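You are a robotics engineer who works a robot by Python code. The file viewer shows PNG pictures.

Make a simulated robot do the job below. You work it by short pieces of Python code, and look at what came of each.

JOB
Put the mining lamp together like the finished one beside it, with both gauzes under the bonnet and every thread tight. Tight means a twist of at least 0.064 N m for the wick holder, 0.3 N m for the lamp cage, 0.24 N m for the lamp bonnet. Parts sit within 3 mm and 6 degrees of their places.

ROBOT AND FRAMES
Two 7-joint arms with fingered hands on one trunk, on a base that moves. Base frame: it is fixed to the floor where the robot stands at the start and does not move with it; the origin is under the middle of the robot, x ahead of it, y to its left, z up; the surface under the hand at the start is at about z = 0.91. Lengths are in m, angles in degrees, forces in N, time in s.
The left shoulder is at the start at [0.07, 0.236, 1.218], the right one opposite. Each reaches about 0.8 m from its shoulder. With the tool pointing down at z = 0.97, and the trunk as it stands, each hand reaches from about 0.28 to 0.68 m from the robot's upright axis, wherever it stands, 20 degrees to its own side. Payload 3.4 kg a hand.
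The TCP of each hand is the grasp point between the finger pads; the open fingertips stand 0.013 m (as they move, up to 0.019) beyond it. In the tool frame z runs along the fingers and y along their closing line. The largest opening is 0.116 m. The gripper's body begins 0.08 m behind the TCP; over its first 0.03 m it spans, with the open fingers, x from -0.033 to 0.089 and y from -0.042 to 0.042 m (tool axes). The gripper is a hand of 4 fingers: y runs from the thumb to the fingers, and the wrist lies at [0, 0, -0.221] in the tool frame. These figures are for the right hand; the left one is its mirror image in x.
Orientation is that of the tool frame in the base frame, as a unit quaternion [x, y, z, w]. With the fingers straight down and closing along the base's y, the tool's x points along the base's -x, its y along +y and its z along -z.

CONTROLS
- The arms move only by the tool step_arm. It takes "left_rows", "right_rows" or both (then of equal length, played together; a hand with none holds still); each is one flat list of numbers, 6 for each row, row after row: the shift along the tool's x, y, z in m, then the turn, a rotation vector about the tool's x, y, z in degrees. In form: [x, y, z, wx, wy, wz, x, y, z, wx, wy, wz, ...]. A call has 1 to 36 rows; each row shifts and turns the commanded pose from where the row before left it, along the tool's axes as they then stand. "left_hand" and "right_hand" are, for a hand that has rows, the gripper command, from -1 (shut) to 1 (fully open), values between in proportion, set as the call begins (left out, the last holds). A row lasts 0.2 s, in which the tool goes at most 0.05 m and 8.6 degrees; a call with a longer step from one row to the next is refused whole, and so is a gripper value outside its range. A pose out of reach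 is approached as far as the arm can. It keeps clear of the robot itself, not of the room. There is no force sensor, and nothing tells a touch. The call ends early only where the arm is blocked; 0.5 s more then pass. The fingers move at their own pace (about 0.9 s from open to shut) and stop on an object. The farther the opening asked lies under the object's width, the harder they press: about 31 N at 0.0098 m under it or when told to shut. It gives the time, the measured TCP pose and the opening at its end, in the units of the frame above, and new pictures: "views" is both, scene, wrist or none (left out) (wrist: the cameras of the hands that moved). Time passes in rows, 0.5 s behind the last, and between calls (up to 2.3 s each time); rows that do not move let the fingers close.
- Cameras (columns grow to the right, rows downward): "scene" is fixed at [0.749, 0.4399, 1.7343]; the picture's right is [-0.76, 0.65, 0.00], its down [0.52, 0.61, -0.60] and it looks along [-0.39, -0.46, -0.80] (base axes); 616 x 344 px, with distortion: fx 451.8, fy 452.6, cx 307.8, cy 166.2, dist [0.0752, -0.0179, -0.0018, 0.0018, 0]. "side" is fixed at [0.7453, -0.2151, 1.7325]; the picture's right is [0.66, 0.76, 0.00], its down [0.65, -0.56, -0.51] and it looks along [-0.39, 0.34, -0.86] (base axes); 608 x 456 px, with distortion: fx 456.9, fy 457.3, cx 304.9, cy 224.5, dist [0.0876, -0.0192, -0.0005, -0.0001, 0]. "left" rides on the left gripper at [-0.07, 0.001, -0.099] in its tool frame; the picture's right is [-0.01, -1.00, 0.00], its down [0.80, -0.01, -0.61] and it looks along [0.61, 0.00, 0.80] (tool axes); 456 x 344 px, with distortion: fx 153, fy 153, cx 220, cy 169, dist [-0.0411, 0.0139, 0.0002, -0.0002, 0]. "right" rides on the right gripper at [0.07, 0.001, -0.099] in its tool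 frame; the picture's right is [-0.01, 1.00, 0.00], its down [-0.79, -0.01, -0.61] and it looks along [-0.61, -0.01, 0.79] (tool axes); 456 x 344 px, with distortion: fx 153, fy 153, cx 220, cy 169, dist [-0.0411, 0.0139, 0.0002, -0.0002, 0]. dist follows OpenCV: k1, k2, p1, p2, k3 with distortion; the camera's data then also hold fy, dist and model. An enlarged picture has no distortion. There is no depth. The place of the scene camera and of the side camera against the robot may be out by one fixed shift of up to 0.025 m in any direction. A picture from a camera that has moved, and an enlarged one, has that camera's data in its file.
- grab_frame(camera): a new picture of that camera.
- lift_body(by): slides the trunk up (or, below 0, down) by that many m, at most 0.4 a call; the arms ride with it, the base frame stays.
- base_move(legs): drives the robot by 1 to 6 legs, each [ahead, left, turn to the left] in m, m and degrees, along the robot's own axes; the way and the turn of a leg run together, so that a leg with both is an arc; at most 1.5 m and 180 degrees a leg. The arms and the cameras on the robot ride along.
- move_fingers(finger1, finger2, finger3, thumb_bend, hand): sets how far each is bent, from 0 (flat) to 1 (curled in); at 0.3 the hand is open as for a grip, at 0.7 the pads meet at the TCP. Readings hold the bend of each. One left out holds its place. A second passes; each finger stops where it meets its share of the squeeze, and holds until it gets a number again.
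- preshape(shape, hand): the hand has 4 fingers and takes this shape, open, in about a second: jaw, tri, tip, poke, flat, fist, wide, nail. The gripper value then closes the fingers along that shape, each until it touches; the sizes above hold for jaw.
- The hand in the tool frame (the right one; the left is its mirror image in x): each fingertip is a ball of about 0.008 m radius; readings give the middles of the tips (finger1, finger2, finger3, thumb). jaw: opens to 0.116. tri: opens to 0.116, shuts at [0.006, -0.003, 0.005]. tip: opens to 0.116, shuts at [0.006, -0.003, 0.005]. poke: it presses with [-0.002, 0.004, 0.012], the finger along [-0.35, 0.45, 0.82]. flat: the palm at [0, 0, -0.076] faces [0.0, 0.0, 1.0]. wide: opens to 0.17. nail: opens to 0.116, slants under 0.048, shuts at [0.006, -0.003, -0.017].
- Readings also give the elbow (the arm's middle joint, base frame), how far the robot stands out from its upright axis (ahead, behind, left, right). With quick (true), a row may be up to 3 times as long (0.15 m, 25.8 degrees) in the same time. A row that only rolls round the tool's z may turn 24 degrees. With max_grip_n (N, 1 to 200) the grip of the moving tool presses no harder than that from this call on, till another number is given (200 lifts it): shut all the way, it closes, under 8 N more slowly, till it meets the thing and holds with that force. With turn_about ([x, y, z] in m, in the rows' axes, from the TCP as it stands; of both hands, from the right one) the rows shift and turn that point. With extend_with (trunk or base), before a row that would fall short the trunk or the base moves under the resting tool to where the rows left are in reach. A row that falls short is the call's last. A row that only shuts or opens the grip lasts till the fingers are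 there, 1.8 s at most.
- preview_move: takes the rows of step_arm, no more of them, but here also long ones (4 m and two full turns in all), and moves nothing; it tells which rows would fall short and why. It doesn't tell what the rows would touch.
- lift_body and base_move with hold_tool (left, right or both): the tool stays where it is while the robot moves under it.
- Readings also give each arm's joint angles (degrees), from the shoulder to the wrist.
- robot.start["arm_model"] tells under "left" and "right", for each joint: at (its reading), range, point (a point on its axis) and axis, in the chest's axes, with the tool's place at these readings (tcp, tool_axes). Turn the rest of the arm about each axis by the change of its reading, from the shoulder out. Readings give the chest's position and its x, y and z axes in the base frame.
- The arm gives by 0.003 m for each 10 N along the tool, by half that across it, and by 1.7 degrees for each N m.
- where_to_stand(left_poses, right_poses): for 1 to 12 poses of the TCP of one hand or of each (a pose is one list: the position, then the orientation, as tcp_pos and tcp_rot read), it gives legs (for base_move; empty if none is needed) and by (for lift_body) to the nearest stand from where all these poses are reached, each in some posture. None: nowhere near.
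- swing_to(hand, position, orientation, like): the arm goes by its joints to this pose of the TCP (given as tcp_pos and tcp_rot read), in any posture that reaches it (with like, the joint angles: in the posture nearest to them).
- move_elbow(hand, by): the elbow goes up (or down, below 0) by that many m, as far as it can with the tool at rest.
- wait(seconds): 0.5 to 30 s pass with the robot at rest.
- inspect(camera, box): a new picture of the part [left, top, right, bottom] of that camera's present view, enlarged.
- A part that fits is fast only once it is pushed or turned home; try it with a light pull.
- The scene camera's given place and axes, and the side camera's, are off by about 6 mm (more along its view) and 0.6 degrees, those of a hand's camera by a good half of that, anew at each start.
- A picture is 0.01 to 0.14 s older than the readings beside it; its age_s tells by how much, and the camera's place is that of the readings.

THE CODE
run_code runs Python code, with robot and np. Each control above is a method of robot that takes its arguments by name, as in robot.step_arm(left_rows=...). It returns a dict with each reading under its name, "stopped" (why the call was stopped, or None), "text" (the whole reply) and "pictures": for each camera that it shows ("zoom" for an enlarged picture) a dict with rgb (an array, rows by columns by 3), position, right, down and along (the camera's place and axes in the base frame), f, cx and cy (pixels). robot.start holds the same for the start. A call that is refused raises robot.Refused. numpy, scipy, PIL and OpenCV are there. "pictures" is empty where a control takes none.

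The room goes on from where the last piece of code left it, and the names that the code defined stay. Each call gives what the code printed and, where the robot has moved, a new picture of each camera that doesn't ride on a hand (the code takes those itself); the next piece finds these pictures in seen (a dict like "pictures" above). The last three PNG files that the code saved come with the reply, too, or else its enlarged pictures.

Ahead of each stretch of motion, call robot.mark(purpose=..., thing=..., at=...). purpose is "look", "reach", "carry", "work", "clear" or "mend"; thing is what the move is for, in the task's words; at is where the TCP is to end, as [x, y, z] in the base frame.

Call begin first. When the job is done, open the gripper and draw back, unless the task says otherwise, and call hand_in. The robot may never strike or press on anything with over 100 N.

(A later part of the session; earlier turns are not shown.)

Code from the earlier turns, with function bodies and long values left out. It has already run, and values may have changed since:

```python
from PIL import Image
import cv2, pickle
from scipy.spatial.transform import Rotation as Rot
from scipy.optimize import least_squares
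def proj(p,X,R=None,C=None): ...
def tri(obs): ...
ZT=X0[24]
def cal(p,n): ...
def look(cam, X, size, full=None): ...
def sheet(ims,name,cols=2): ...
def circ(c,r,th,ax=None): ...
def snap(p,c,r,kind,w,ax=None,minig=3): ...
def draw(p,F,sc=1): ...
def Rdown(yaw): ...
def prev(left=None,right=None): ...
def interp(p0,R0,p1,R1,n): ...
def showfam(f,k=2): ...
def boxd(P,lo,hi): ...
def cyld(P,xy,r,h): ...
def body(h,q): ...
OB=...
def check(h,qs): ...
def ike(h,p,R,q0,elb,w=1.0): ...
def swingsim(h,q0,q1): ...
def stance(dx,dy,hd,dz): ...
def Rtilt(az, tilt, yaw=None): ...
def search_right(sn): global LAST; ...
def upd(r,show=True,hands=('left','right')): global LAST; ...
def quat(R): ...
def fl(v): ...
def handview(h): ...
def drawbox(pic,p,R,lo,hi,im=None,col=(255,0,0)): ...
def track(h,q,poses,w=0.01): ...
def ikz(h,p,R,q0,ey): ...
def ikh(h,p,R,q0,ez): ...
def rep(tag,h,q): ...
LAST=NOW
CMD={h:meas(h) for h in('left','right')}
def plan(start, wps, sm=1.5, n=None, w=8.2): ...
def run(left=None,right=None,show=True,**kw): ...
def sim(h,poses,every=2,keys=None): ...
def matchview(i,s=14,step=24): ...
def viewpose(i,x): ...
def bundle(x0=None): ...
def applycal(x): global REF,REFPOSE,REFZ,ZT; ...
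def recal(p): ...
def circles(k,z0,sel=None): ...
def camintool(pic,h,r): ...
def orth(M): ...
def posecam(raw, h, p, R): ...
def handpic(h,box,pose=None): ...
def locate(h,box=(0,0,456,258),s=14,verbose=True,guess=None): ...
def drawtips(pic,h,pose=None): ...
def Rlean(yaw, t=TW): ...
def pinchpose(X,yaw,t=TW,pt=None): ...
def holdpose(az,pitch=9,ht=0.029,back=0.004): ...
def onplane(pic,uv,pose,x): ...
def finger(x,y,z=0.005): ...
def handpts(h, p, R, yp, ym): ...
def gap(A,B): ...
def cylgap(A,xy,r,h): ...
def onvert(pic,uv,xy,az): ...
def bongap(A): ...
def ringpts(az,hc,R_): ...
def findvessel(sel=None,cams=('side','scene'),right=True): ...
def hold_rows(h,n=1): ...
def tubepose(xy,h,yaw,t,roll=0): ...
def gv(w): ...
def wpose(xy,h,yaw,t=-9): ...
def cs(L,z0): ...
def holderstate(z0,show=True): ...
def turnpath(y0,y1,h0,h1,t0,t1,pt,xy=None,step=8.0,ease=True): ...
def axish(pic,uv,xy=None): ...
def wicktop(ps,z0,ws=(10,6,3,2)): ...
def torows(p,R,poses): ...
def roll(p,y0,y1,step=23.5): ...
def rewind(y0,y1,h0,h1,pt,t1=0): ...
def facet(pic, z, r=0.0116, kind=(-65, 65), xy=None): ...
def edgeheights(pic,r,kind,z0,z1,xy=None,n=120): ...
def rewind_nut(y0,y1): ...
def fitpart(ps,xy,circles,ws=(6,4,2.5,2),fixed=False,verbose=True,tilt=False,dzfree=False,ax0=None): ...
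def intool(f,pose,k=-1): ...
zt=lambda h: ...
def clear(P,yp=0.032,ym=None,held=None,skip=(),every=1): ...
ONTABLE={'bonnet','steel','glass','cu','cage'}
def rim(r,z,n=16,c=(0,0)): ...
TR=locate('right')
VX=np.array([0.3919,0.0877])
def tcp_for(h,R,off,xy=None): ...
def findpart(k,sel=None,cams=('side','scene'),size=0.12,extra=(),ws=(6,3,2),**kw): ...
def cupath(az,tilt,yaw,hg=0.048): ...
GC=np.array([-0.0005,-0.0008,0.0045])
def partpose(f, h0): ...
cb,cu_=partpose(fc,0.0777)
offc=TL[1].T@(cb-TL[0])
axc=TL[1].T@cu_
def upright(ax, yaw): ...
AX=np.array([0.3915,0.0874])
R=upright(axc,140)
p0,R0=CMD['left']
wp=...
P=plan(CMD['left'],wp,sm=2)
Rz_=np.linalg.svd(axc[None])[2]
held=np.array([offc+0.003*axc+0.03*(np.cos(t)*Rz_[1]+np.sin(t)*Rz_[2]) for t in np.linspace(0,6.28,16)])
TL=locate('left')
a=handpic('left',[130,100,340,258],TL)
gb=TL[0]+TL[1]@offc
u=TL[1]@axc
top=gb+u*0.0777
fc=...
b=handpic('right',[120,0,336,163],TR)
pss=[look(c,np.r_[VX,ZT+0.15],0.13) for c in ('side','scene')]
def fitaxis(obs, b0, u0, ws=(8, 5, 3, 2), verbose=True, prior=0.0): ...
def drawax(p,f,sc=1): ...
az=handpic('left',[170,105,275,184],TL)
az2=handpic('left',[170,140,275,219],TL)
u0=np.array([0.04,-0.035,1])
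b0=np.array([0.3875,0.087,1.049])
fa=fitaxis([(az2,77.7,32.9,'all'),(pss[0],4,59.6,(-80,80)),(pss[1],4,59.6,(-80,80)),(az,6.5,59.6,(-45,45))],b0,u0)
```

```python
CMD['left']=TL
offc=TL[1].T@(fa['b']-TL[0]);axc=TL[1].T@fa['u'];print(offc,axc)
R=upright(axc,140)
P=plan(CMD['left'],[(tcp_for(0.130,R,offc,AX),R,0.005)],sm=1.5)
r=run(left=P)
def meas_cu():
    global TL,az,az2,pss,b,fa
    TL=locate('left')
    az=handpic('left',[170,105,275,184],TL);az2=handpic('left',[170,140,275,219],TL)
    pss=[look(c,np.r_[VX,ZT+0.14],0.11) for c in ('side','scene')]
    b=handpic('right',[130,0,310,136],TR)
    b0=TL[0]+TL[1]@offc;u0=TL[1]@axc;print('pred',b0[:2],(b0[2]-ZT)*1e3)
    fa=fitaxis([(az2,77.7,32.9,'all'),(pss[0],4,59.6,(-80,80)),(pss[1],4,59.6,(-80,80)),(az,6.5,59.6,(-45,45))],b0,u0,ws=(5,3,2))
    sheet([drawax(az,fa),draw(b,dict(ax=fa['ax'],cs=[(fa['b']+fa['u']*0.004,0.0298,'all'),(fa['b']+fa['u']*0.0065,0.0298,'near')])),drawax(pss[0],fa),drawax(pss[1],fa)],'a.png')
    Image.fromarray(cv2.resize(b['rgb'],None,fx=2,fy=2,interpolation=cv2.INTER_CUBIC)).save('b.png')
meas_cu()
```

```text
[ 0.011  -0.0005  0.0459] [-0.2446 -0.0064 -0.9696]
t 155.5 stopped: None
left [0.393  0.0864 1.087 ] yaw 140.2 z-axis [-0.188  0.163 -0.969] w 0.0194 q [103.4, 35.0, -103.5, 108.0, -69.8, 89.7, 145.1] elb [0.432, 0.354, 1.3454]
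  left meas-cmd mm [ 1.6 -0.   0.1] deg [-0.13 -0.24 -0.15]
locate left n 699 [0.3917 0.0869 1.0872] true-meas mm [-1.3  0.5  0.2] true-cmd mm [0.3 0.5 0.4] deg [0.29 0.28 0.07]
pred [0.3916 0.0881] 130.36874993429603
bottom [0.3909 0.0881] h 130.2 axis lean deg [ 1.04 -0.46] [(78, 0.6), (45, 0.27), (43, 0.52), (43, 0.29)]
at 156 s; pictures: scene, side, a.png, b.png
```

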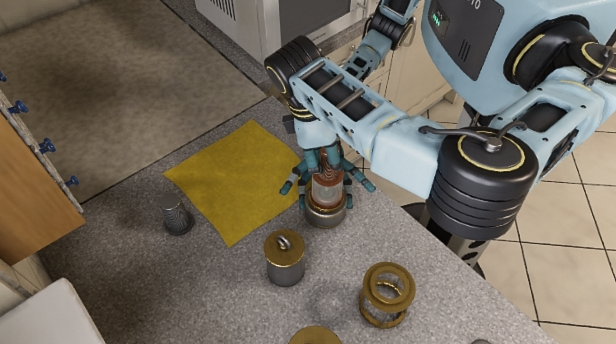

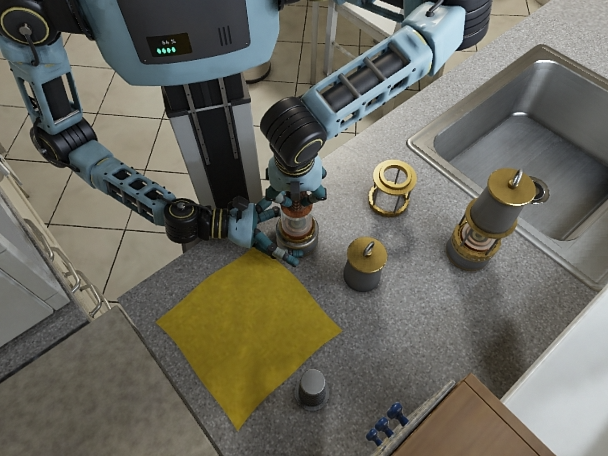

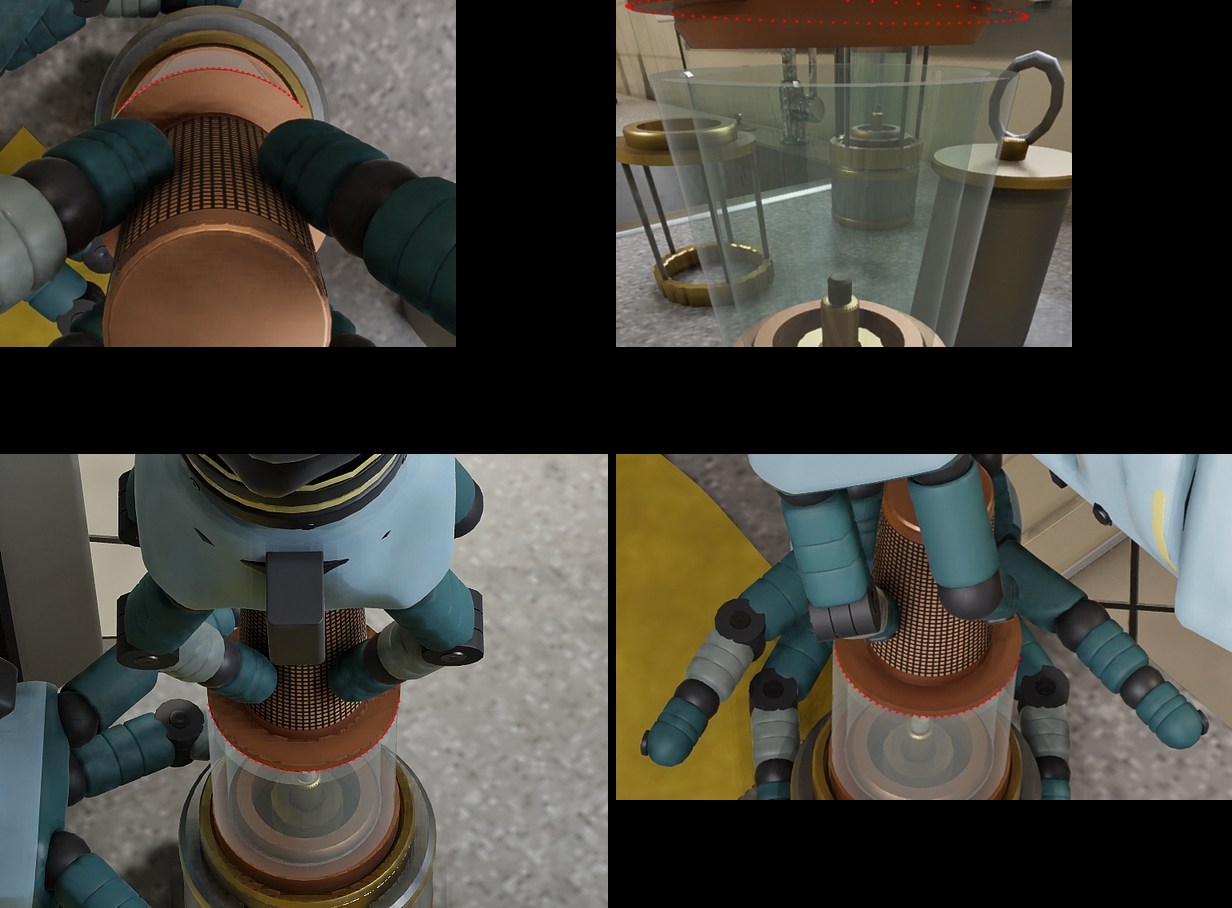

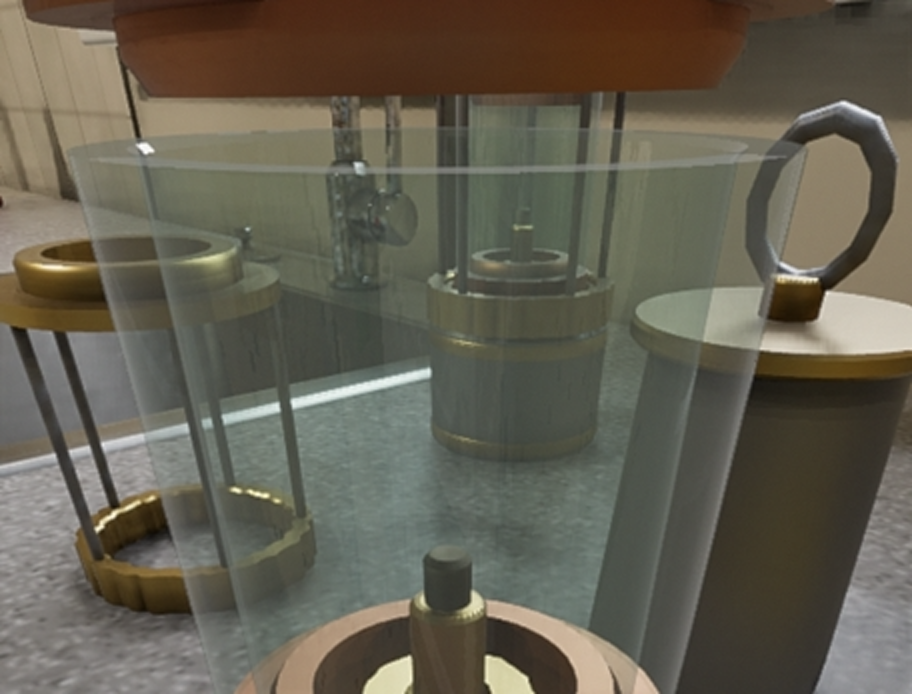

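```python
p0,R0=CMD['left']
offc=TL[1].T@(fa['b']-TL[0]);axc=TL[1].T@fa['u']
P=plan(CMD['left'],[(p0+np.array([0.0005,-0.0006,-0.0074]),R0,0.0025)],sm=1)
r=run(left=P)
meas_cu()
```

```text
t 156.8 stopped: None
left [0.3914 0.0855 1.0802] yaw 140.2 z-axis [-0.188  0.163 -0.969] w 0.0195 q [102.6, 34.8, -103.9, 107.7, -70.5, 89.0, 144.9] elb [0.4327, 0.3513, 1.3394]
  left meas-cmd mm [-0.5 -0.3  0.7] deg [-0.13 -0.24 -0.15]
locate left n 675 [0.3927 0.0863 1.08  ] true-meas mm [ 1.3  0.8 -0.2] true-cmd mm [0.7 0.5 0.5] deg [0.07 0.05 0.09]
pred [0.392  0.0874] 122.9154569459836
bottom [0.3917 0.0879] h 123.2 axis lean deg [ 1.31 -1.  ] [(78, 0.56), (45, 0.29), (43, 0.31), (44, 0.47)]
at 157 s; pictures: scene, side, a.png, b.png
```

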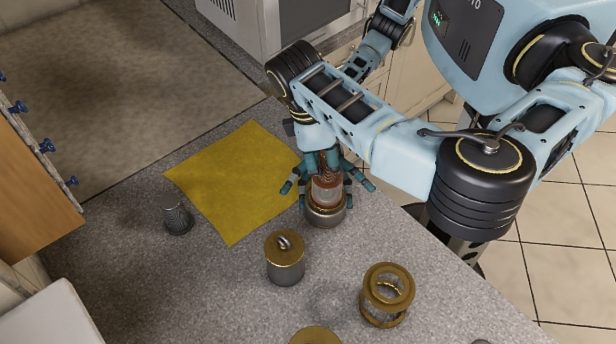

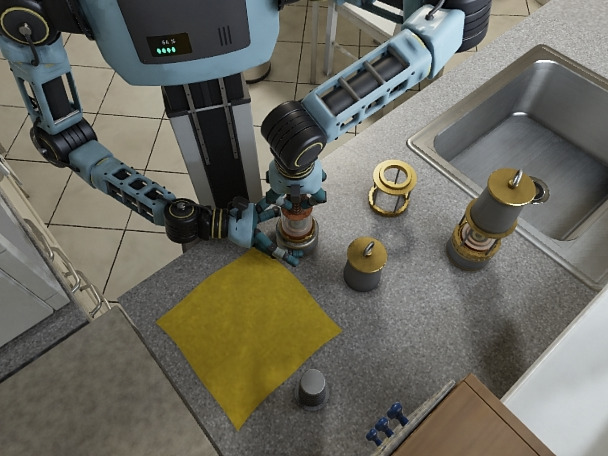

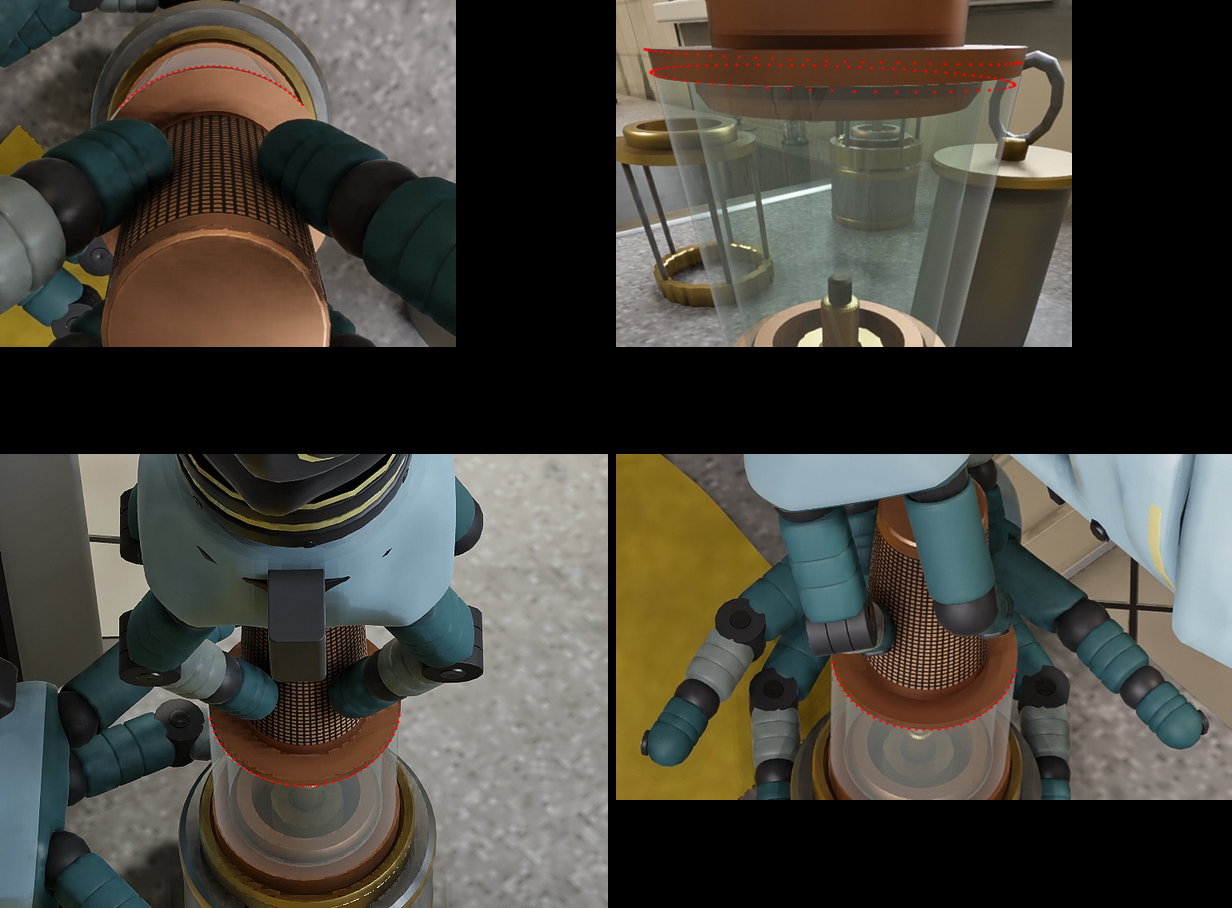

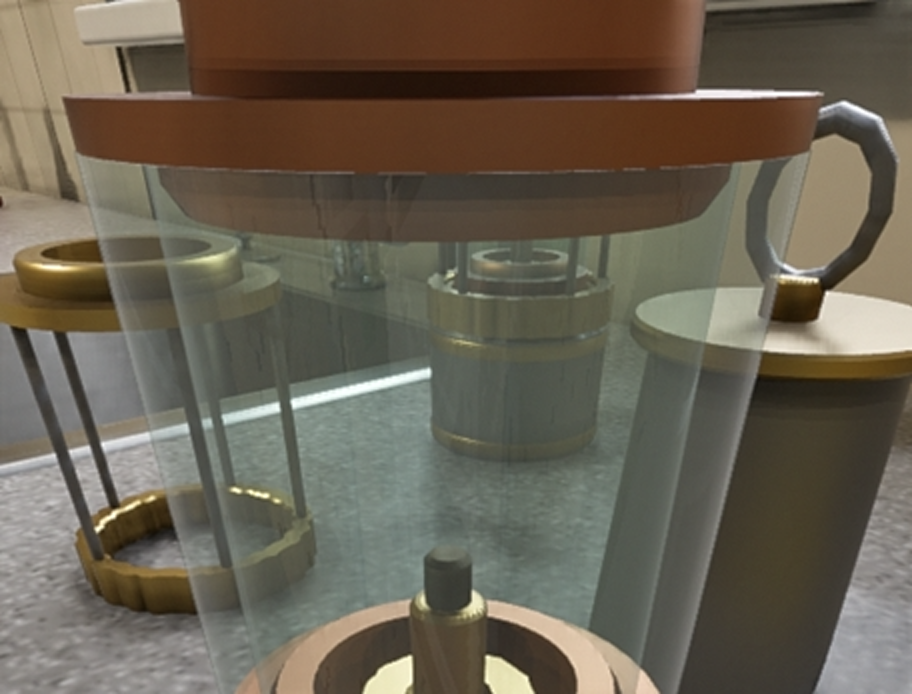

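```python
print(list(OB))
ps,f=findpart('steel',size=0.13)
SX=f['xy']
A_=cal(robot.grab_frame(camera='side')['pictures']['side'],'side');B_=cal(robot.grab_frame(camera='scene')['pictures']['scene'],'scene')
for ua,ub in[((395,407),(73,180)),((384,422),(46,145)),((371,436),(18,106))]:
    try: print(tri([(A_,ua),(B_,ub)]))
    except Exception as e: print(e)
sheet([draw(p,f) for p in ps],'a.png')
q0=np.array(LAST['left_joint angles'])
STACK=[0.202]
for az_,tilt,yaw in[(-40,15,140),(-40,20,140),(-40,25,140),(-40,20,50),(-40,20,-40),(-40,25,-40)]:
    Rg=Rtilt(az_,tilt,yaw);pg=np.r_[SX,ZT+0.048]-Rg@GC
    p0,R0=CMD['left']
    P=plan(CMD['left'],[(p0+[0,0,0.06],R0,0.03),(pg-Rg[:,2]*0.06,Rg,0.04),(pg,Rg,0.02)],sm=2)
    qs=np.array(track('left',q0,P));print((az_,tilt,yaw),len(P),qs[-1].round(0))
```

```text
['mw', 'counter', 'side', 'fin', 'bonnet', 'steel', 'vessel', 'cage']
xy [ 0.6398 -0.088 ] tilt [0. 0.] dz 0.0000 med px 0.26 n 163 inl 0.85
(array([ 0.7528, -0.0663,  1.1907]), [0.0016, 0.0016])
(array([ 0.7552, -0.0981,  1.2415]), [0.0013, 0.0013])
(array([ 0.7553, -0.1267,  1.2943]), [0.001, 0.001])
   ik err 0.56
   ik err 0.75
(-40, 15, 140) 15 [  79.  -10. -103.   11.  -84.   62.   98.]
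(-40, 20, 140) 15 [  81.   -1. -104.   31.  -89.   56.  109.]
(-40, 25, 140) 15 [  82.    6. -106.   45.  -96.   50.  119.]
(-40, 20, 50) 19 [  80.    0. -102.   32.  -91.   56.   20.]
(-40, 20, -40) 30 [  80.    0. -103.   32.  -91.   56.  -71.]
(-40, 25, -40) 29 [  83.    7. -108.   45.  -95.   49.  -60.]
at 157 s; pictures: a.png
```

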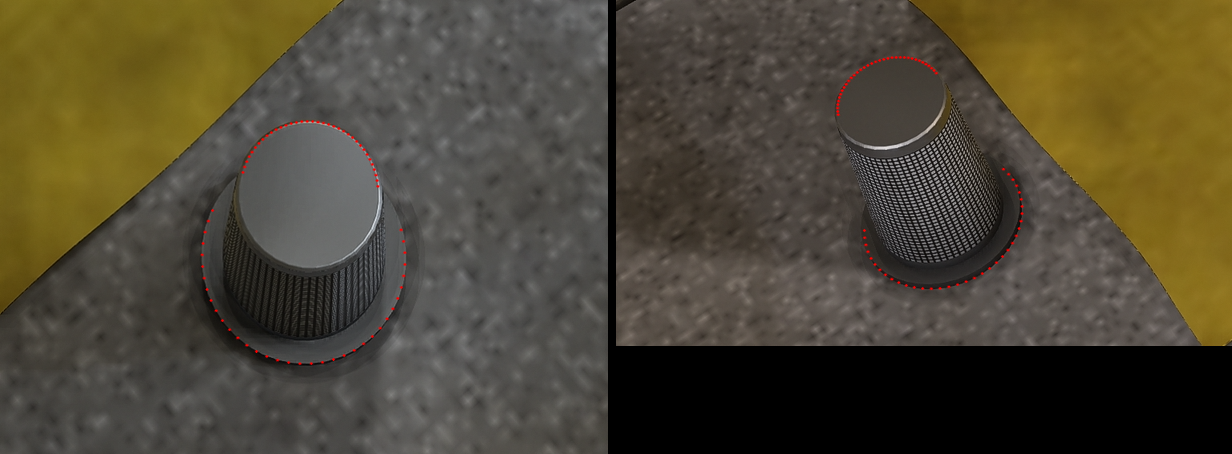

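```python
SX=np.array([0.6398,-0.0880])
Rg=Rtilt(-40,20,140);pg=np.r_[SX,ZT+0.048]-Rg@GC
CMD['left']=(TL[0]*0.5+CMD['left'][0]*0.5,Rot.from_matrix([TL[1],CMD['left'][1]]).mean().as_matrix())
p0,R0=CMD['left']
pre=pg-Rg[:,2]*0.055
wp=[(p0+[0.004,-0.003,0.062],R0,0.02),((0.50,0.01,ZT+0.225),Rtilt(-40,2,140),0.04),((0.595,-0.052,ZT+0.15),Rtilt(-40,17,140),0.04),(pre,Rg,0.025)]
P=plan(CMD['left'],wp,sm=2)
P2=plan(P[-1],[(pg,Rg,0.015)],sm=1.5)
def stackgap(P,yp,secs):
    return [round(min(cylgap(handpts('left',p,R,yp,yp),AX,r,h) for r,h in secs)*1e3) for p,R in P]
print(stackgap(P,0.032,[(0.03,0.131),(0.021,0.16),(0.018,0.202)]))
clear(P+P2,0.032,skip=('ves',))
print(prev(left=P+P2)['text'])
qs=sim('left',P+P2,3)
for yaw in (140,110,80,50):
    Rp=Rtilt(yaw+180,16,yaw)
    Pb=plan((pg,Rg),[(pg+[-0.02,0.015,0.06],Rg,0.03),(np.r_[AX,ZT+0.265],Rp,0.04),(np.r_[AX,ZT+0.183],Rp,0.03)])
    q2=np.array(track('left',qs[-1],Pb));print(yaw,q2[-4].round(0),q2[-1].round(0))
```

```text
[9, 10, 10, 17, 22, 35, 65, 96, 100, 97, 106, 119, 131, 138, 139]
0 [0.393 0.086 1.084] {'HR': 48}
1 [0.393 0.085 1.097] {'HR': 54}
2 [0.395 0.084 1.116] {}
3 [0.399 0.081 1.132] {}
4 [0.416 0.069 1.139] {}
5 [0.446 0.048 1.138] {}
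6 [0.476 0.027 1.136] {}
7 [0.505 0.007 1.127] {}
8 [ 0.532 -0.011  1.109] {}
9 [ 0.558 -0.028  1.089] {}
10 [ 0.583 -0.044  1.068] {}
11 [ 0.601 -0.057  1.049] {'steel': 49}
12 [ 0.613 -0.067  1.031] {'steel': 30}
13 [ 0.621 -0.074  1.018] {'steel': 16}
14 [ 0.624 -0.076  1.014] {'steel': 11}
15 [ 0.625 -0.077  1.01 ] {'steel': 9}
16 [ 0.628 -0.079  1.   ] {'steel': -1}
17 [ 0.631 -0.082  0.988] {'steel': -5, 'top': 59}
18 [ 0.635 -0.085  0.976] {'steel': -4, 'top': 47}
19 [ 0.637 -0.087  0.966] {'steel': -2, 'top': 37}
20 [ 0.638 -0.088  0.962] {'steel': -2, 'top': 33}
every row is in reach
left fingertips at the last pose, as now bent (base frame): [[0.617, -0.089, 0.952], [0.644, -0.112, 0.965], [0.664, -0.089, 0.965], [0.637, -0.066, 0.952]]
0 [ 103.   35. -104.  107.  -70.   89.  144.] elb [0.433 0.351 1.343] {'bonnet': 0.045}
3 [ 107.   34. -100.  105.  -66.   94.  144.] elb [0.429 0.351 1.362] {}
6 [ 106.   28. -100.   91.  -74.   89.  135.] elb [0.429 0.323 1.363] {'bonnet': 0.068}
9 [ 100.   22. -103.   76.  -85.   74.  129.] elb [0.431 0.288 1.336] {'bonnet': 0.069}
12 [  92.   13. -105.   58.  -91.   62.  122.] elb [0.425 0.247 1.297] {'steel': 0.041}
15 [  89.    9. -105.   51.  -91.   59.  119.] elb [0.418 0.23  1.282] {'steel': 0.028}
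18 [  83.    3. -105.   38.  -90.   57.  113.] elb [0.404 0.205 1.257] {'counter': 0.044, 'steel': 0.026}
20 [  81.   -1. -104.   31.  -89.   56.  109.] elb [0.393 0.189 1.246] {'counter': 0.03, 'steel': 0.026}
140 [ 116.   49. -100.  133.  -85.   80.  159.] [ 110.   49. -107.  135.  -98.   74.  163.]
110 [113.  55. -98. 132. -81.  76. 122.] [ 107.   55. -105.  134.  -93.   69.  125.]
80 [109.  56. -95. 127. -74.  76.  85.] [ 102.   57. -101.  129.  -84.   69.   86.]
50 [104.  53. -92. 120. -68.  82.  51.] [ 98.  54. -97. 122. -76.  75.  51.]
at 157 s; pictures: scene, side
```

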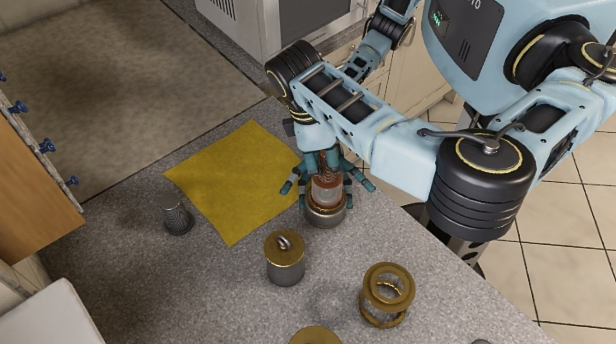

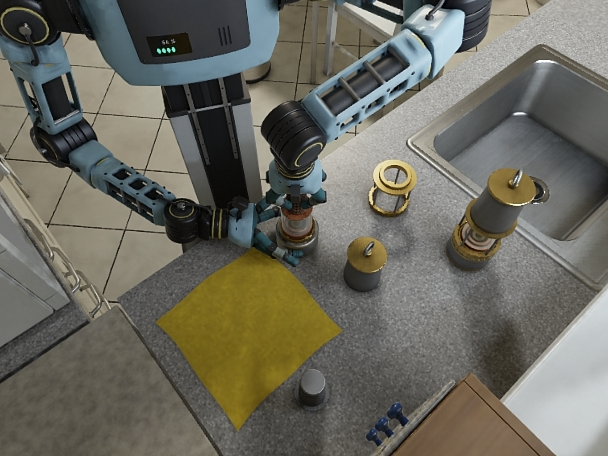

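```python
robot.mark(purpose='reach',thing='steel (outer) gauze',at=[float(v) for v in pg])
r=run(left=hold_rows('left',1)+P,left_hand=gv(0.052))
TL=locate('left')
a=handpic('left',[130,100,340,258],TL)
fs=fitpart([a],SX,cs([(84.5,36.8,'far'),(0.3,59.5,(-80,80))],ZT),fixed=True,ws=(8,5,3,2))
pss=[look(c,np.r_[VX,ZT+0.16],0.13) for c in ('side','scene')]
fa=fitaxis([(pss[0],4,59.6,(-80,80)),(pss[1],4,59.6,(-80,80)),(pss[0],77.7,32.9,'far'),(pss[1],77.7,32.9,'far')],np.r_[AX,ZT+0.124],np.array([0,0,1.]),ws=(5,3,2))
b=handpic('right',[130,0,310,136],TR)
sheet([draw(a,fs),b['rgb'],drawax(pss[0],fa),drawax(pss[1],fa)],'a.png')
```

```text
t 161.5 stopped: None
left [ 0.6244 -0.0765  1.0139] yaw 139.8 z-axis [ 0.262 -0.218 -0.94 ] w 0.0515 q [88.7, 10.7, -103.5, 53.8, -93.5, 60.6, 121.1] elb [0.4222, 0.2364, 1.2822]
  left meas-cmd mm [ 0.3 -0.7  0.1] deg [ 0.12 -0.07  0.17]
locate left n 359 [ 0.6234 -0.0748  1.0137] true-meas mm [-1.   1.7 -0.2] true-cmd mm [-0.7  1.1 -0.2] deg [ 0.16 -0.19  0.06]
xy [ 0.6396 -0.0885] tilt [0. 0.] dz 0.0000 med px 0.45 n 46 inl 0.89
bottom [0.3923 0.0875] h 123.5 axis lean deg [-0.55  0.5 ] [(37, 0.24), (44, 0.27), (43, 0.04), (14, 1.02)]
at 161 s; pictures: scene, side, a.png
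```

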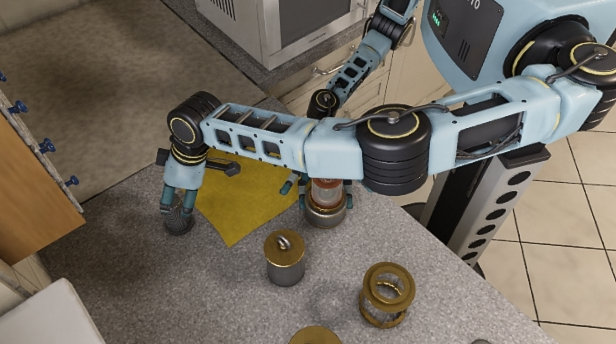

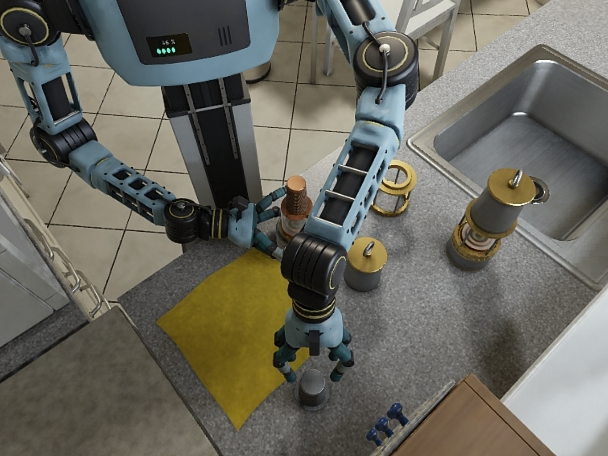

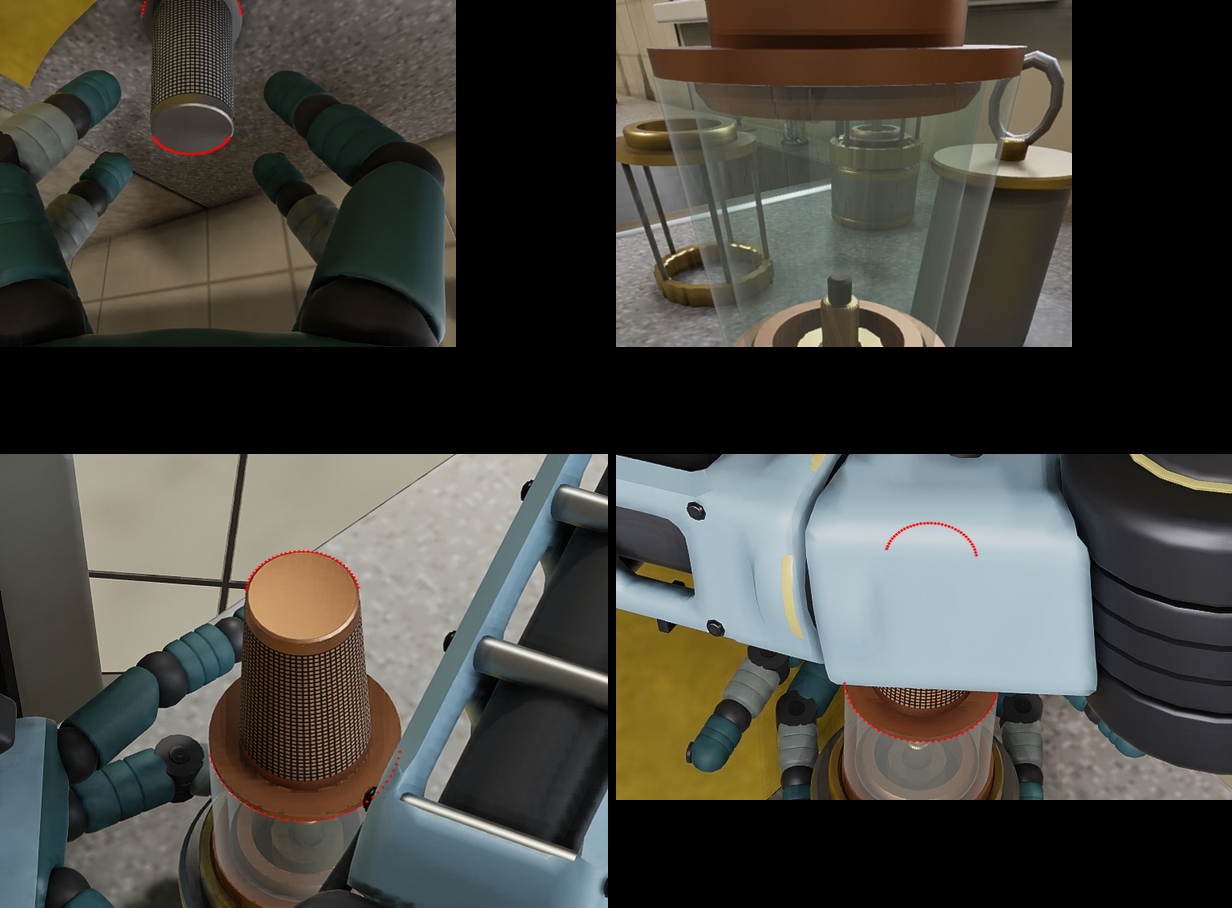

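```python
CMD['left']=TL
P=plan(CMD['left'],[(pg,Rg,0.015)],sm=1.5)
qs=track('left',np.array(LAST['left_joint angles']),P);Pp,rr=body('left',qs[-1]);print('arm-stack gap',cylgap((Pp,rr),AX,0.03,0.202))
r=run(left=P)
TL=locate('left')
a=handpic('left',[130,90,340,248],TL)
fs=fitpart([a],SX,cs([(84.5,36.8,'far'),(0.3,59.5,(-80,80))],ZT),fixed=True,ws=(8,5,3,2))
print('axis minus grip centre mm',(fs['xy']-(TL[0]+TL[1]@GC)[:2])*1e3,(SX-(TL[0]+TL[1]@GC)[:2])*1e3)
sheet([draw(a,fs),drawtips(a,'left',TL)],'a.png')
```

```text
arm-stack gap 0.06208456785759046
t 163.9 stopped: None
left [ 0.6397 -0.088   0.964 ] yaw 140.1 z-axis [ 0.261 -0.216 -0.941] w 0.0515 q [80.8, 0.4, -102.3, 32.8, -91.6, 56.7, 110.4] elb [0.3981, 0.1956, 1.2458]
  left meas-cmd mm [ 1.2 -0.1  1.9] deg [ 0.12 -0.18 -0.09]
locate left n 221 [ 0.6386 -0.0877  0.9633] true-meas mm [-1.1  0.3 -0.7] true-cmd mm [0.1 0.2 1.2] deg [ 0.12 -0.02  0.05]
xy [ 0.6413 -0.0897] tilt [0. 0.] dz 0.0000 med px 0.55 n 61 inl 0.82
axis minus grip centre mm [ 1.4366 -1.9453] [-0.102  -0.2274]
at 164 s; pictures: scene, side, a.png
```

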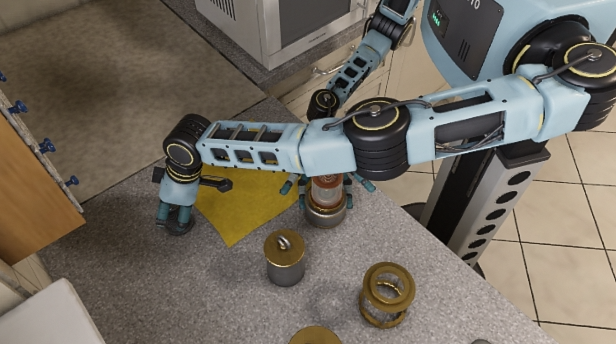

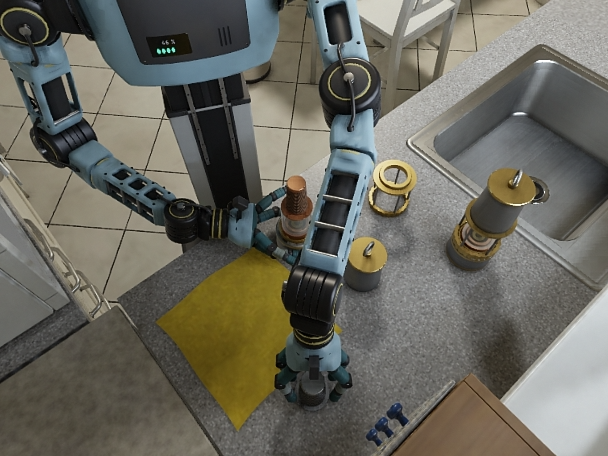

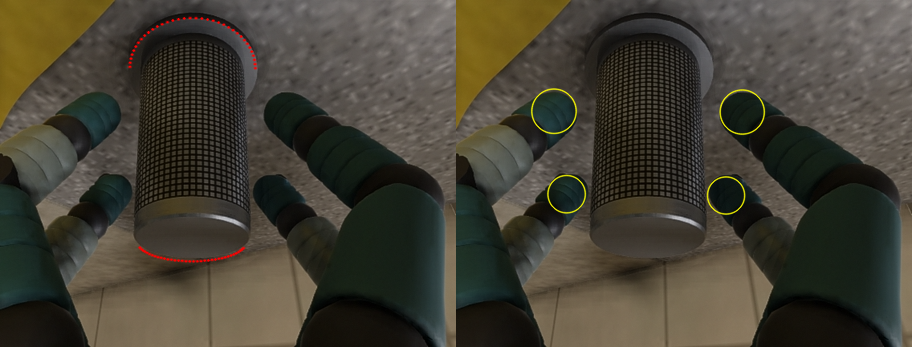

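```python
r=run(left=hold_rows('left',3),left_hand=gv(0.010),max_grip_n=7.5)
print(LAST['left_fingertips'],LAST['left_bend'])
TL=locate('left')
a=handpic('left',[130,90,340,248],TL)
pss=[look(c,np.r_[SX,ZT+0.035],0.13) for c in ('side','scene')]
fa=fitaxis([(pss[0],0.3,59.5,(-70,70)),(pss[1],0.3,59.5,(-70,70)),(a,84.5,36.8,'far'),(a,3.8,59.5,(-70,70))],np.r_[SX,ZT],np.array([-0.02,0.02,1.]),ws=(5,3,2))
sheet([drawax(a,fa),drawtips(a,'left',TL),drawax(pss[0],fa),drawax(pss[1],fa)],'a.png')
```

```text
t 165.3 stopped: None
left [ 0.6395 -0.0881  0.9639] yaw 140.1 z-axis [ 0.261 -0.216 -0.941] w 0.0269 q [80.8, 0.3, -102.3, 32.7, -91.6, 56.8, 110.3] elb [0.396, 0.1932, 1.2444]
  left meas-cmd mm [ 1.  -0.2  1.8] deg [ 0.12 -0.18 -0.09]
[[-0.0193, 0.0209, 0.0042], [0.0191, 0.0212, 0.0044], [0.0183, -0.0206, 0.0043], [-0.0195, -0.0201, 0.0037]] [0.61, 0.61, 0.62, 0.61]
locate left n 242 [ 0.6386 -0.0876  0.9631] true-meas mm [-0.9  0.5 -0.8] true-cmd mm [0.1 0.4 1. ] deg [0.13 0.03 0.01]
bottom [ 0.6403 -0.089 ] h -0.0 axis lean deg [ 0.91 -0.93] [(40, 0.26), (45, 0.22), (40, 0.82), (45, 0.01)]
at 165 s; pictures: scene, side, a.png
```

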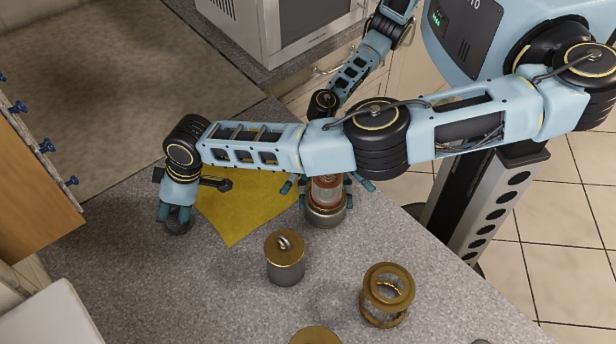

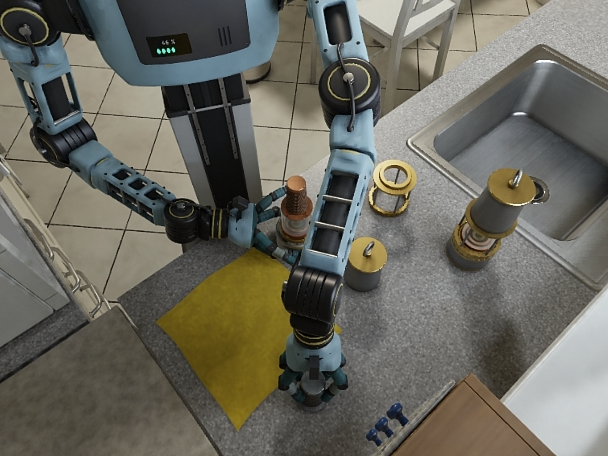

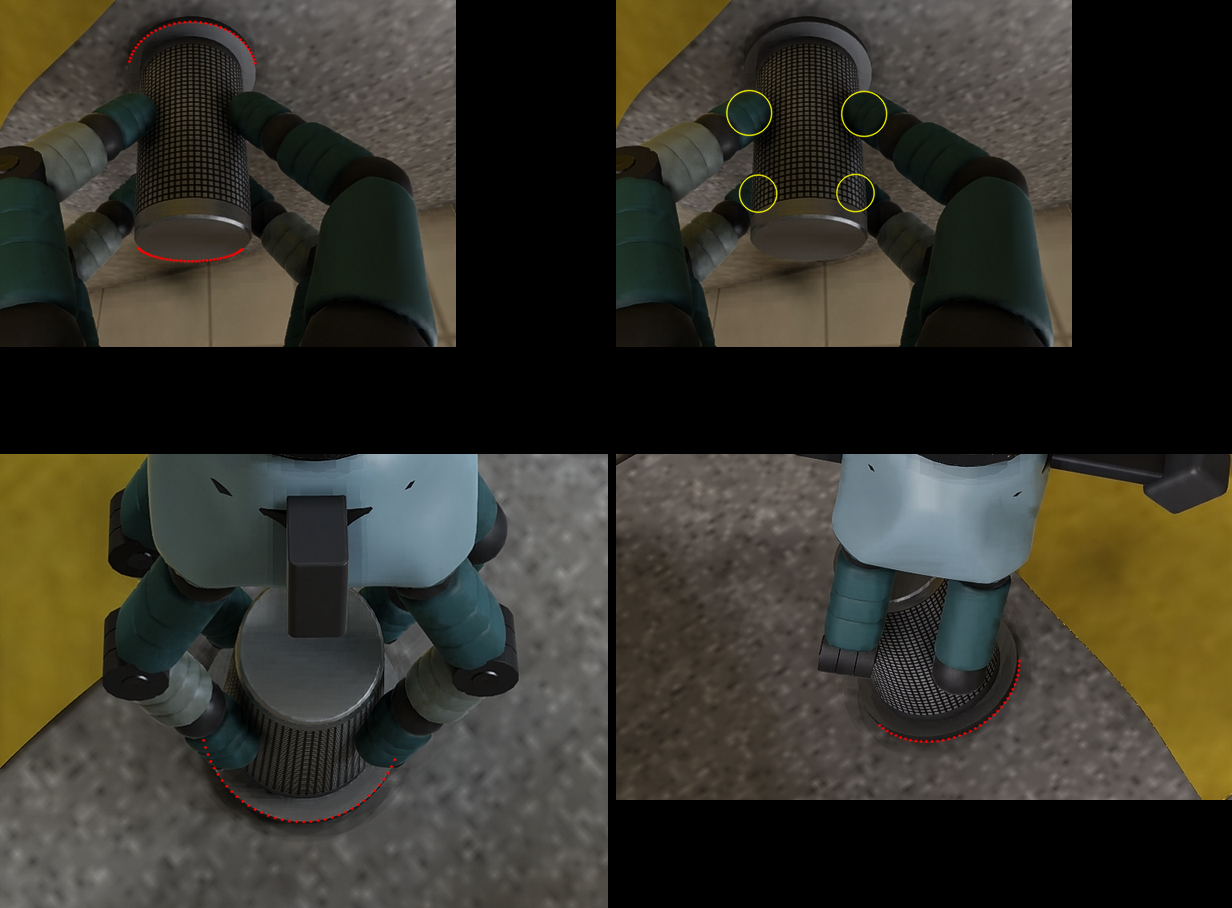

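```python
u0=np.array([-0.02,0.017,1.]);u0/=np.linalg.norm(u0)
offs=TL[1].T@(np.array([0.6408,-0.0890,ZT])-TL[0]);axs=TL[1].T@u0;print(offs,axs)
CUX=np.array([0.3919,0.0876])
R=upright(axs,130);p0,R0=CMD['left']
wp=[(p0+[-0.002,0.0015,0.02],R0,0.012),((0.57,-0.035,ZT+0.19),Rtilt(-42,19,138),0.04),((0.47,0.035,ZT+0.28),upright(axs,133),0.04),(tcp_for(0.224,R,offs,CUX)+[0.004,-0.003,0],R,0.028),(tcp_for(0.211,R,offs,CUX),R,0.01)]
P=plan(CMD['left'],wp,sm=2)
ONTABLE.discard('steel')
Rz_=np.linalg.svd(axs[None])[2]
held=np.array([offs+0.03*(np.cos(t)*Rz_[1]+np.sin(t)*Rz_[2]) for t in np.linspace(0,6.28,16)])
clear(P,0.021,held=held)
print(prev(left=P)['text'])
qs=sim('left',P,3)
```

```text
[-0.0157 -0.0003  0.0511] [ 0.3155 -0.0016 -0.9489]
0 [ 0.638 -0.088  0.965] {'top': 1}
1 [ 0.637 -0.087  0.974] {'top': 10}
2 [ 0.629 -0.081  0.993] {'top': 29}
3 [ 0.614 -0.069  1.022] {'top': 59}
4 [ 0.596 -0.055  1.054] {}
5 [ 0.577 -0.041  1.085] {}
6 [ 0.555 -0.024  1.113] {}
7 [ 0.529 -0.006  1.136] {}
8 [0.503 0.012 1.16 ] {}
9 [0.478 0.029 1.18 ] {'ves': 36}
10 [0.454 0.046 1.189] {'ves': 24}
11 [0.431 0.061 1.188] {'ves': 23}
12 [0.409 0.076 1.187] {'ves': 22}
13 [0.395 0.085 1.182] {'ves': 17}
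14 [0.392 0.088 1.176] {'ves': 11}
15 [0.391 0.088 1.174] {'ves': 9}
every row is in reach
left fingertips at the last pose, as now bent (base frame): [[0.366, 0.087, 1.165], [0.389, 0.06, 1.177], [0.421, 0.086, 1.177], [0.398, 0.114, 1.165]]
0 [  81.    1. -102.   33.  -92.   57.  110.] elb [0.398 0.194 1.246] {'counter': 0.033, 'steel': 0.027}
3 [  90.   14. -103.   59.  -94.   61.  123.] elb [0.426 0.249 1.288] {'steel': 0.034}
6 [ 102.   29. -101.   88.  -92.   71.  132.] elb [0.434 0.321 1.342] {}
9 [111.  41. -96. 111. -86.  79. 138.] elb [0.421 0.384 1.374] {}
12 [115.  51. -94. 129. -83.  81. 145.] elb [0.407 0.43  1.376] {}
15 [114.  53. -94. 135. -84.  80. 147.] elb [0.403 0.441 1.371] {}
at 165 s; pictures: scene, side
```

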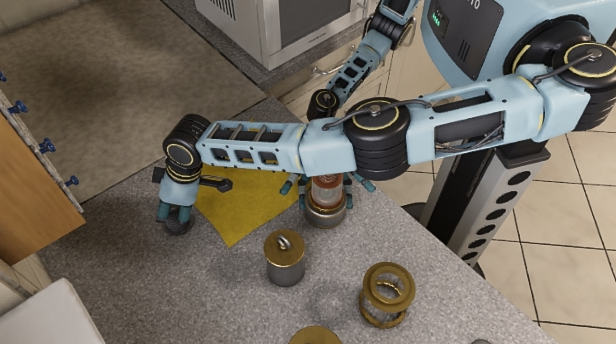

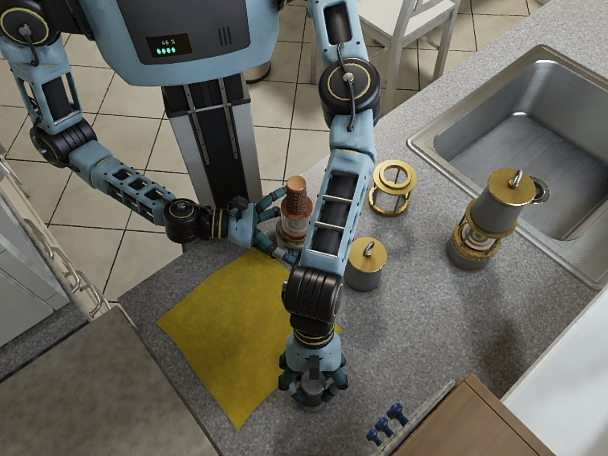

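```python
wp[-1]=(tcp_for(0.215,R,offs,CUX),R,0.01)
P=plan(CMD['left'],wp,sm=2)
robot.mark(purpose='carry',thing='steel (outer) gauze',at=[float(v) for v in tcp_for(0.131,R,offs,CUX)])
r=run(left=P)
def meas_steel(ws=(8,5,3,2),hc=0.22,size=0.17):
    global TL,a,pss,fa,b
    TL=locate('left')
    a=handpic('left',[130,90,340,248],TL)
    pss=[look(c,np.r_[VX,ZT+hc],size) for c in ('side','scene')]
    b0=TL[0]+TL[1]@offs;u0=TL[1]@axs;print('pred',b0[:2],(b0[2]-ZT)*1e3,np.degrees(u0[:2]))
    fa=fitaxis([(pss[0],0.3,59.5,(-70,70)),(pss[1],0.3,59.5,(-70,70)),(pss[0],84.0,36.8,(-60,60)),(a,84.0,36.8,'far'),(a,3.8,59.5,(-70,70))],b0,u0,ws=ws)
    sheet([drawax(a,fa),a['rgb'],drawax(pss[0],fa),drawax(pss[1],fa)],'a.png')
meas_steel()
```

```text
t 169.7 stopped: None
left [0.394  0.0884 1.1783] yaw 129.9 z-axis [ 0.2   -0.244 -0.949] w 0.0266 q [116.1, 53.0, -95.8, 134.4, -83.6, 79.5, 146.8] elb [0.4018, 0.4468, 1.3763]
  left meas-cmd mm [3.2 0.1 0.2] deg [-0.3  -0.01  0.07]
locate left n 677 [0.3928 0.0889 1.1779] true-meas mm [-1.2  0.5 -0.4] true-cmd mm [ 1.9  0.6 -0.2] deg [-0.17  0.04 -0.1 ]
pred [0.3938 0.088 ] 214.8192900890731 [0.0355 0.174 ]
bottom [0.3954 0.085 ] h 215.1 axis lean deg [-0.62  2.29] [(41, 0.72), (44, 0.38), (45, 0.24), (44, 0.25), (42, 0.29)]
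at 170 s; pictures: scene, side, a.png
```

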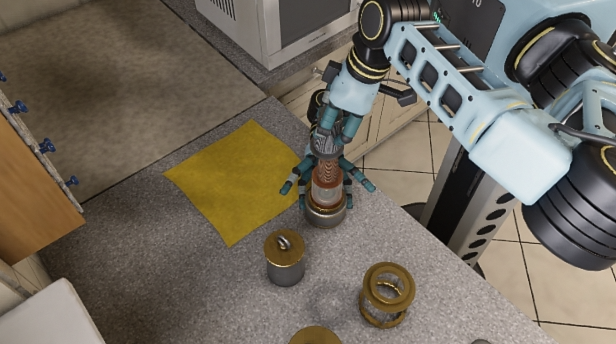

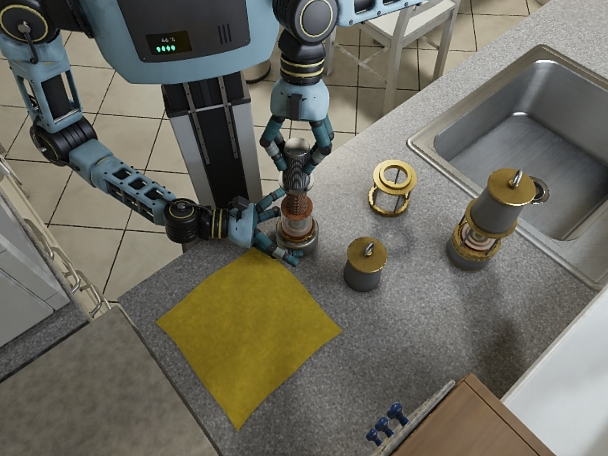

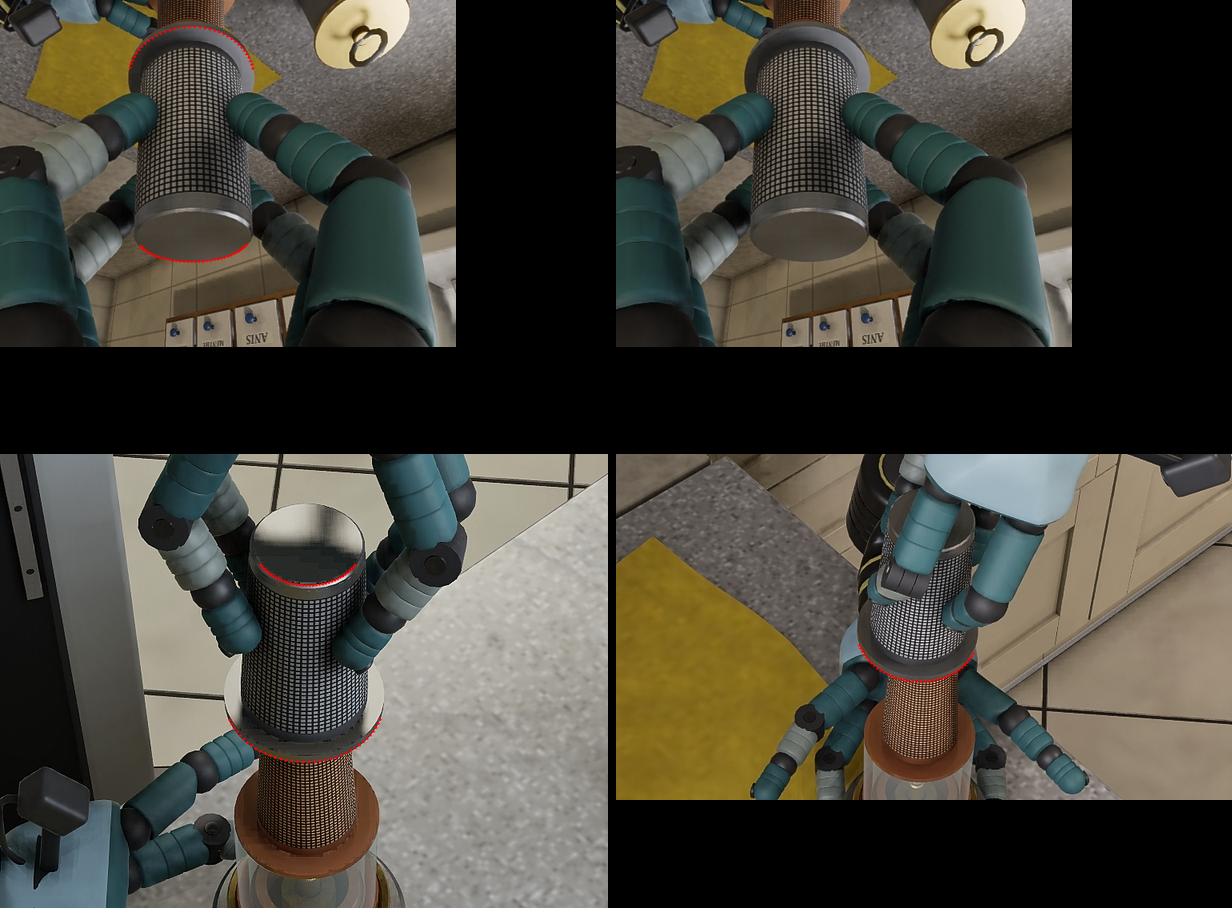

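```python
def meas_steel(ws=(5,3,2),hc=0.22,size=0.13,fresh=True):
    global TL,a,pss,fa,b
    if fresh: TL=locate('left')
    a=handpic('left',[130,90,340,248],TL)
    b0=TL[0]+TL[1]@offs;u0=TL[1]@axs;print('pred',b0[:2],(b0[2]-ZT)*1e3,np.degrees(u0[:2]))
    pss=[look(c,b0+[0,0,0.035],size) for c in ('side','scene')]
    fa=fitaxis([(pss[0],0.3,59.5,(-90,90)),(pss[1],0.3,59.5,(-70,70)),(pss[0],84.5,36.8,'far'),(a,84.0,36.8,'far'),(a,3.8,59.5,(-70,70))],b0,u0,ws=ws)
    sheet([drawax(a,fa),a['rgb'],drawax(pss[0],fa),drawax(pss[1],fa)],'a.png')
offs=TL[1].T@(fa['b']-TL[0]);axs=TL[1].T@fa['u']
meas_steel(fresh=False)
assert np.linalg.norm(fa['b'][:2]-[0.3954,0.085])<0.0015
offs=TL[1].T@(fa['b']-TL[0]);axs=TL[1].T@fa['u'];print(offs,axs)
CMD['left']=TL
R=upright(axs,130)
P=plan(CMD['left'],[(tcp_for(0.206,R,offs,CUX),R,0.005),(tcp_for(0.160,R,offs,CUX),R,0.012)],sm=1.5)
print(prev(left=P)['text'][:40])
r=run(left=P)
meas_steel()
```

```text
pred [0.3954 0.085 ] 215.0561691344828 [-0.6216  2.2863]
bottom [0.3954 0.0851] h 215.1 axis lean deg [-0.64  2.31] [(40, 1.06), (45, 0.43), (45, 0.48), (43, 0.25), (42, 0.22)]
[-0.0124  0.0004  0.0518] [ 0.281  -0.0166 -0.9596]
every row is in reach
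left fingertips at
t 171.7 stopped: None
left [0.3904 0.0882 1.1242] yaw 129.5 z-axis [ 0.193 -0.204 -0.96 ] w 0.0266 q [110.3, 51.1, -101.2, 136.2, -92.6, 76.8, 150.2] elb [0.4137, 0.431, 1.3622]
  left meas-cmd mm [ 0.6 -1.1  1.2] deg [-0.01 -0.03  0.33]
locate left n 555 [0.3898 0.0898 1.1234] true-meas mm [-0.6  1.6 -0.8] true-cmd mm [-0.   0.5  0.4] deg [ 0.08 -0.25 -0.27]
pred [0.3921 0.0881] 160.41594534334092 [-0.2472 -0.0791]
bottom [0.3923 0.0877] h 160.4 axis lean deg [-0.67  0.5 ] [(42, 0.74), (43, 0.3), (45, 0.44), (41, 0.58), (43, 0.24)]
at 172 s; pictures: scene, side, a.png
```

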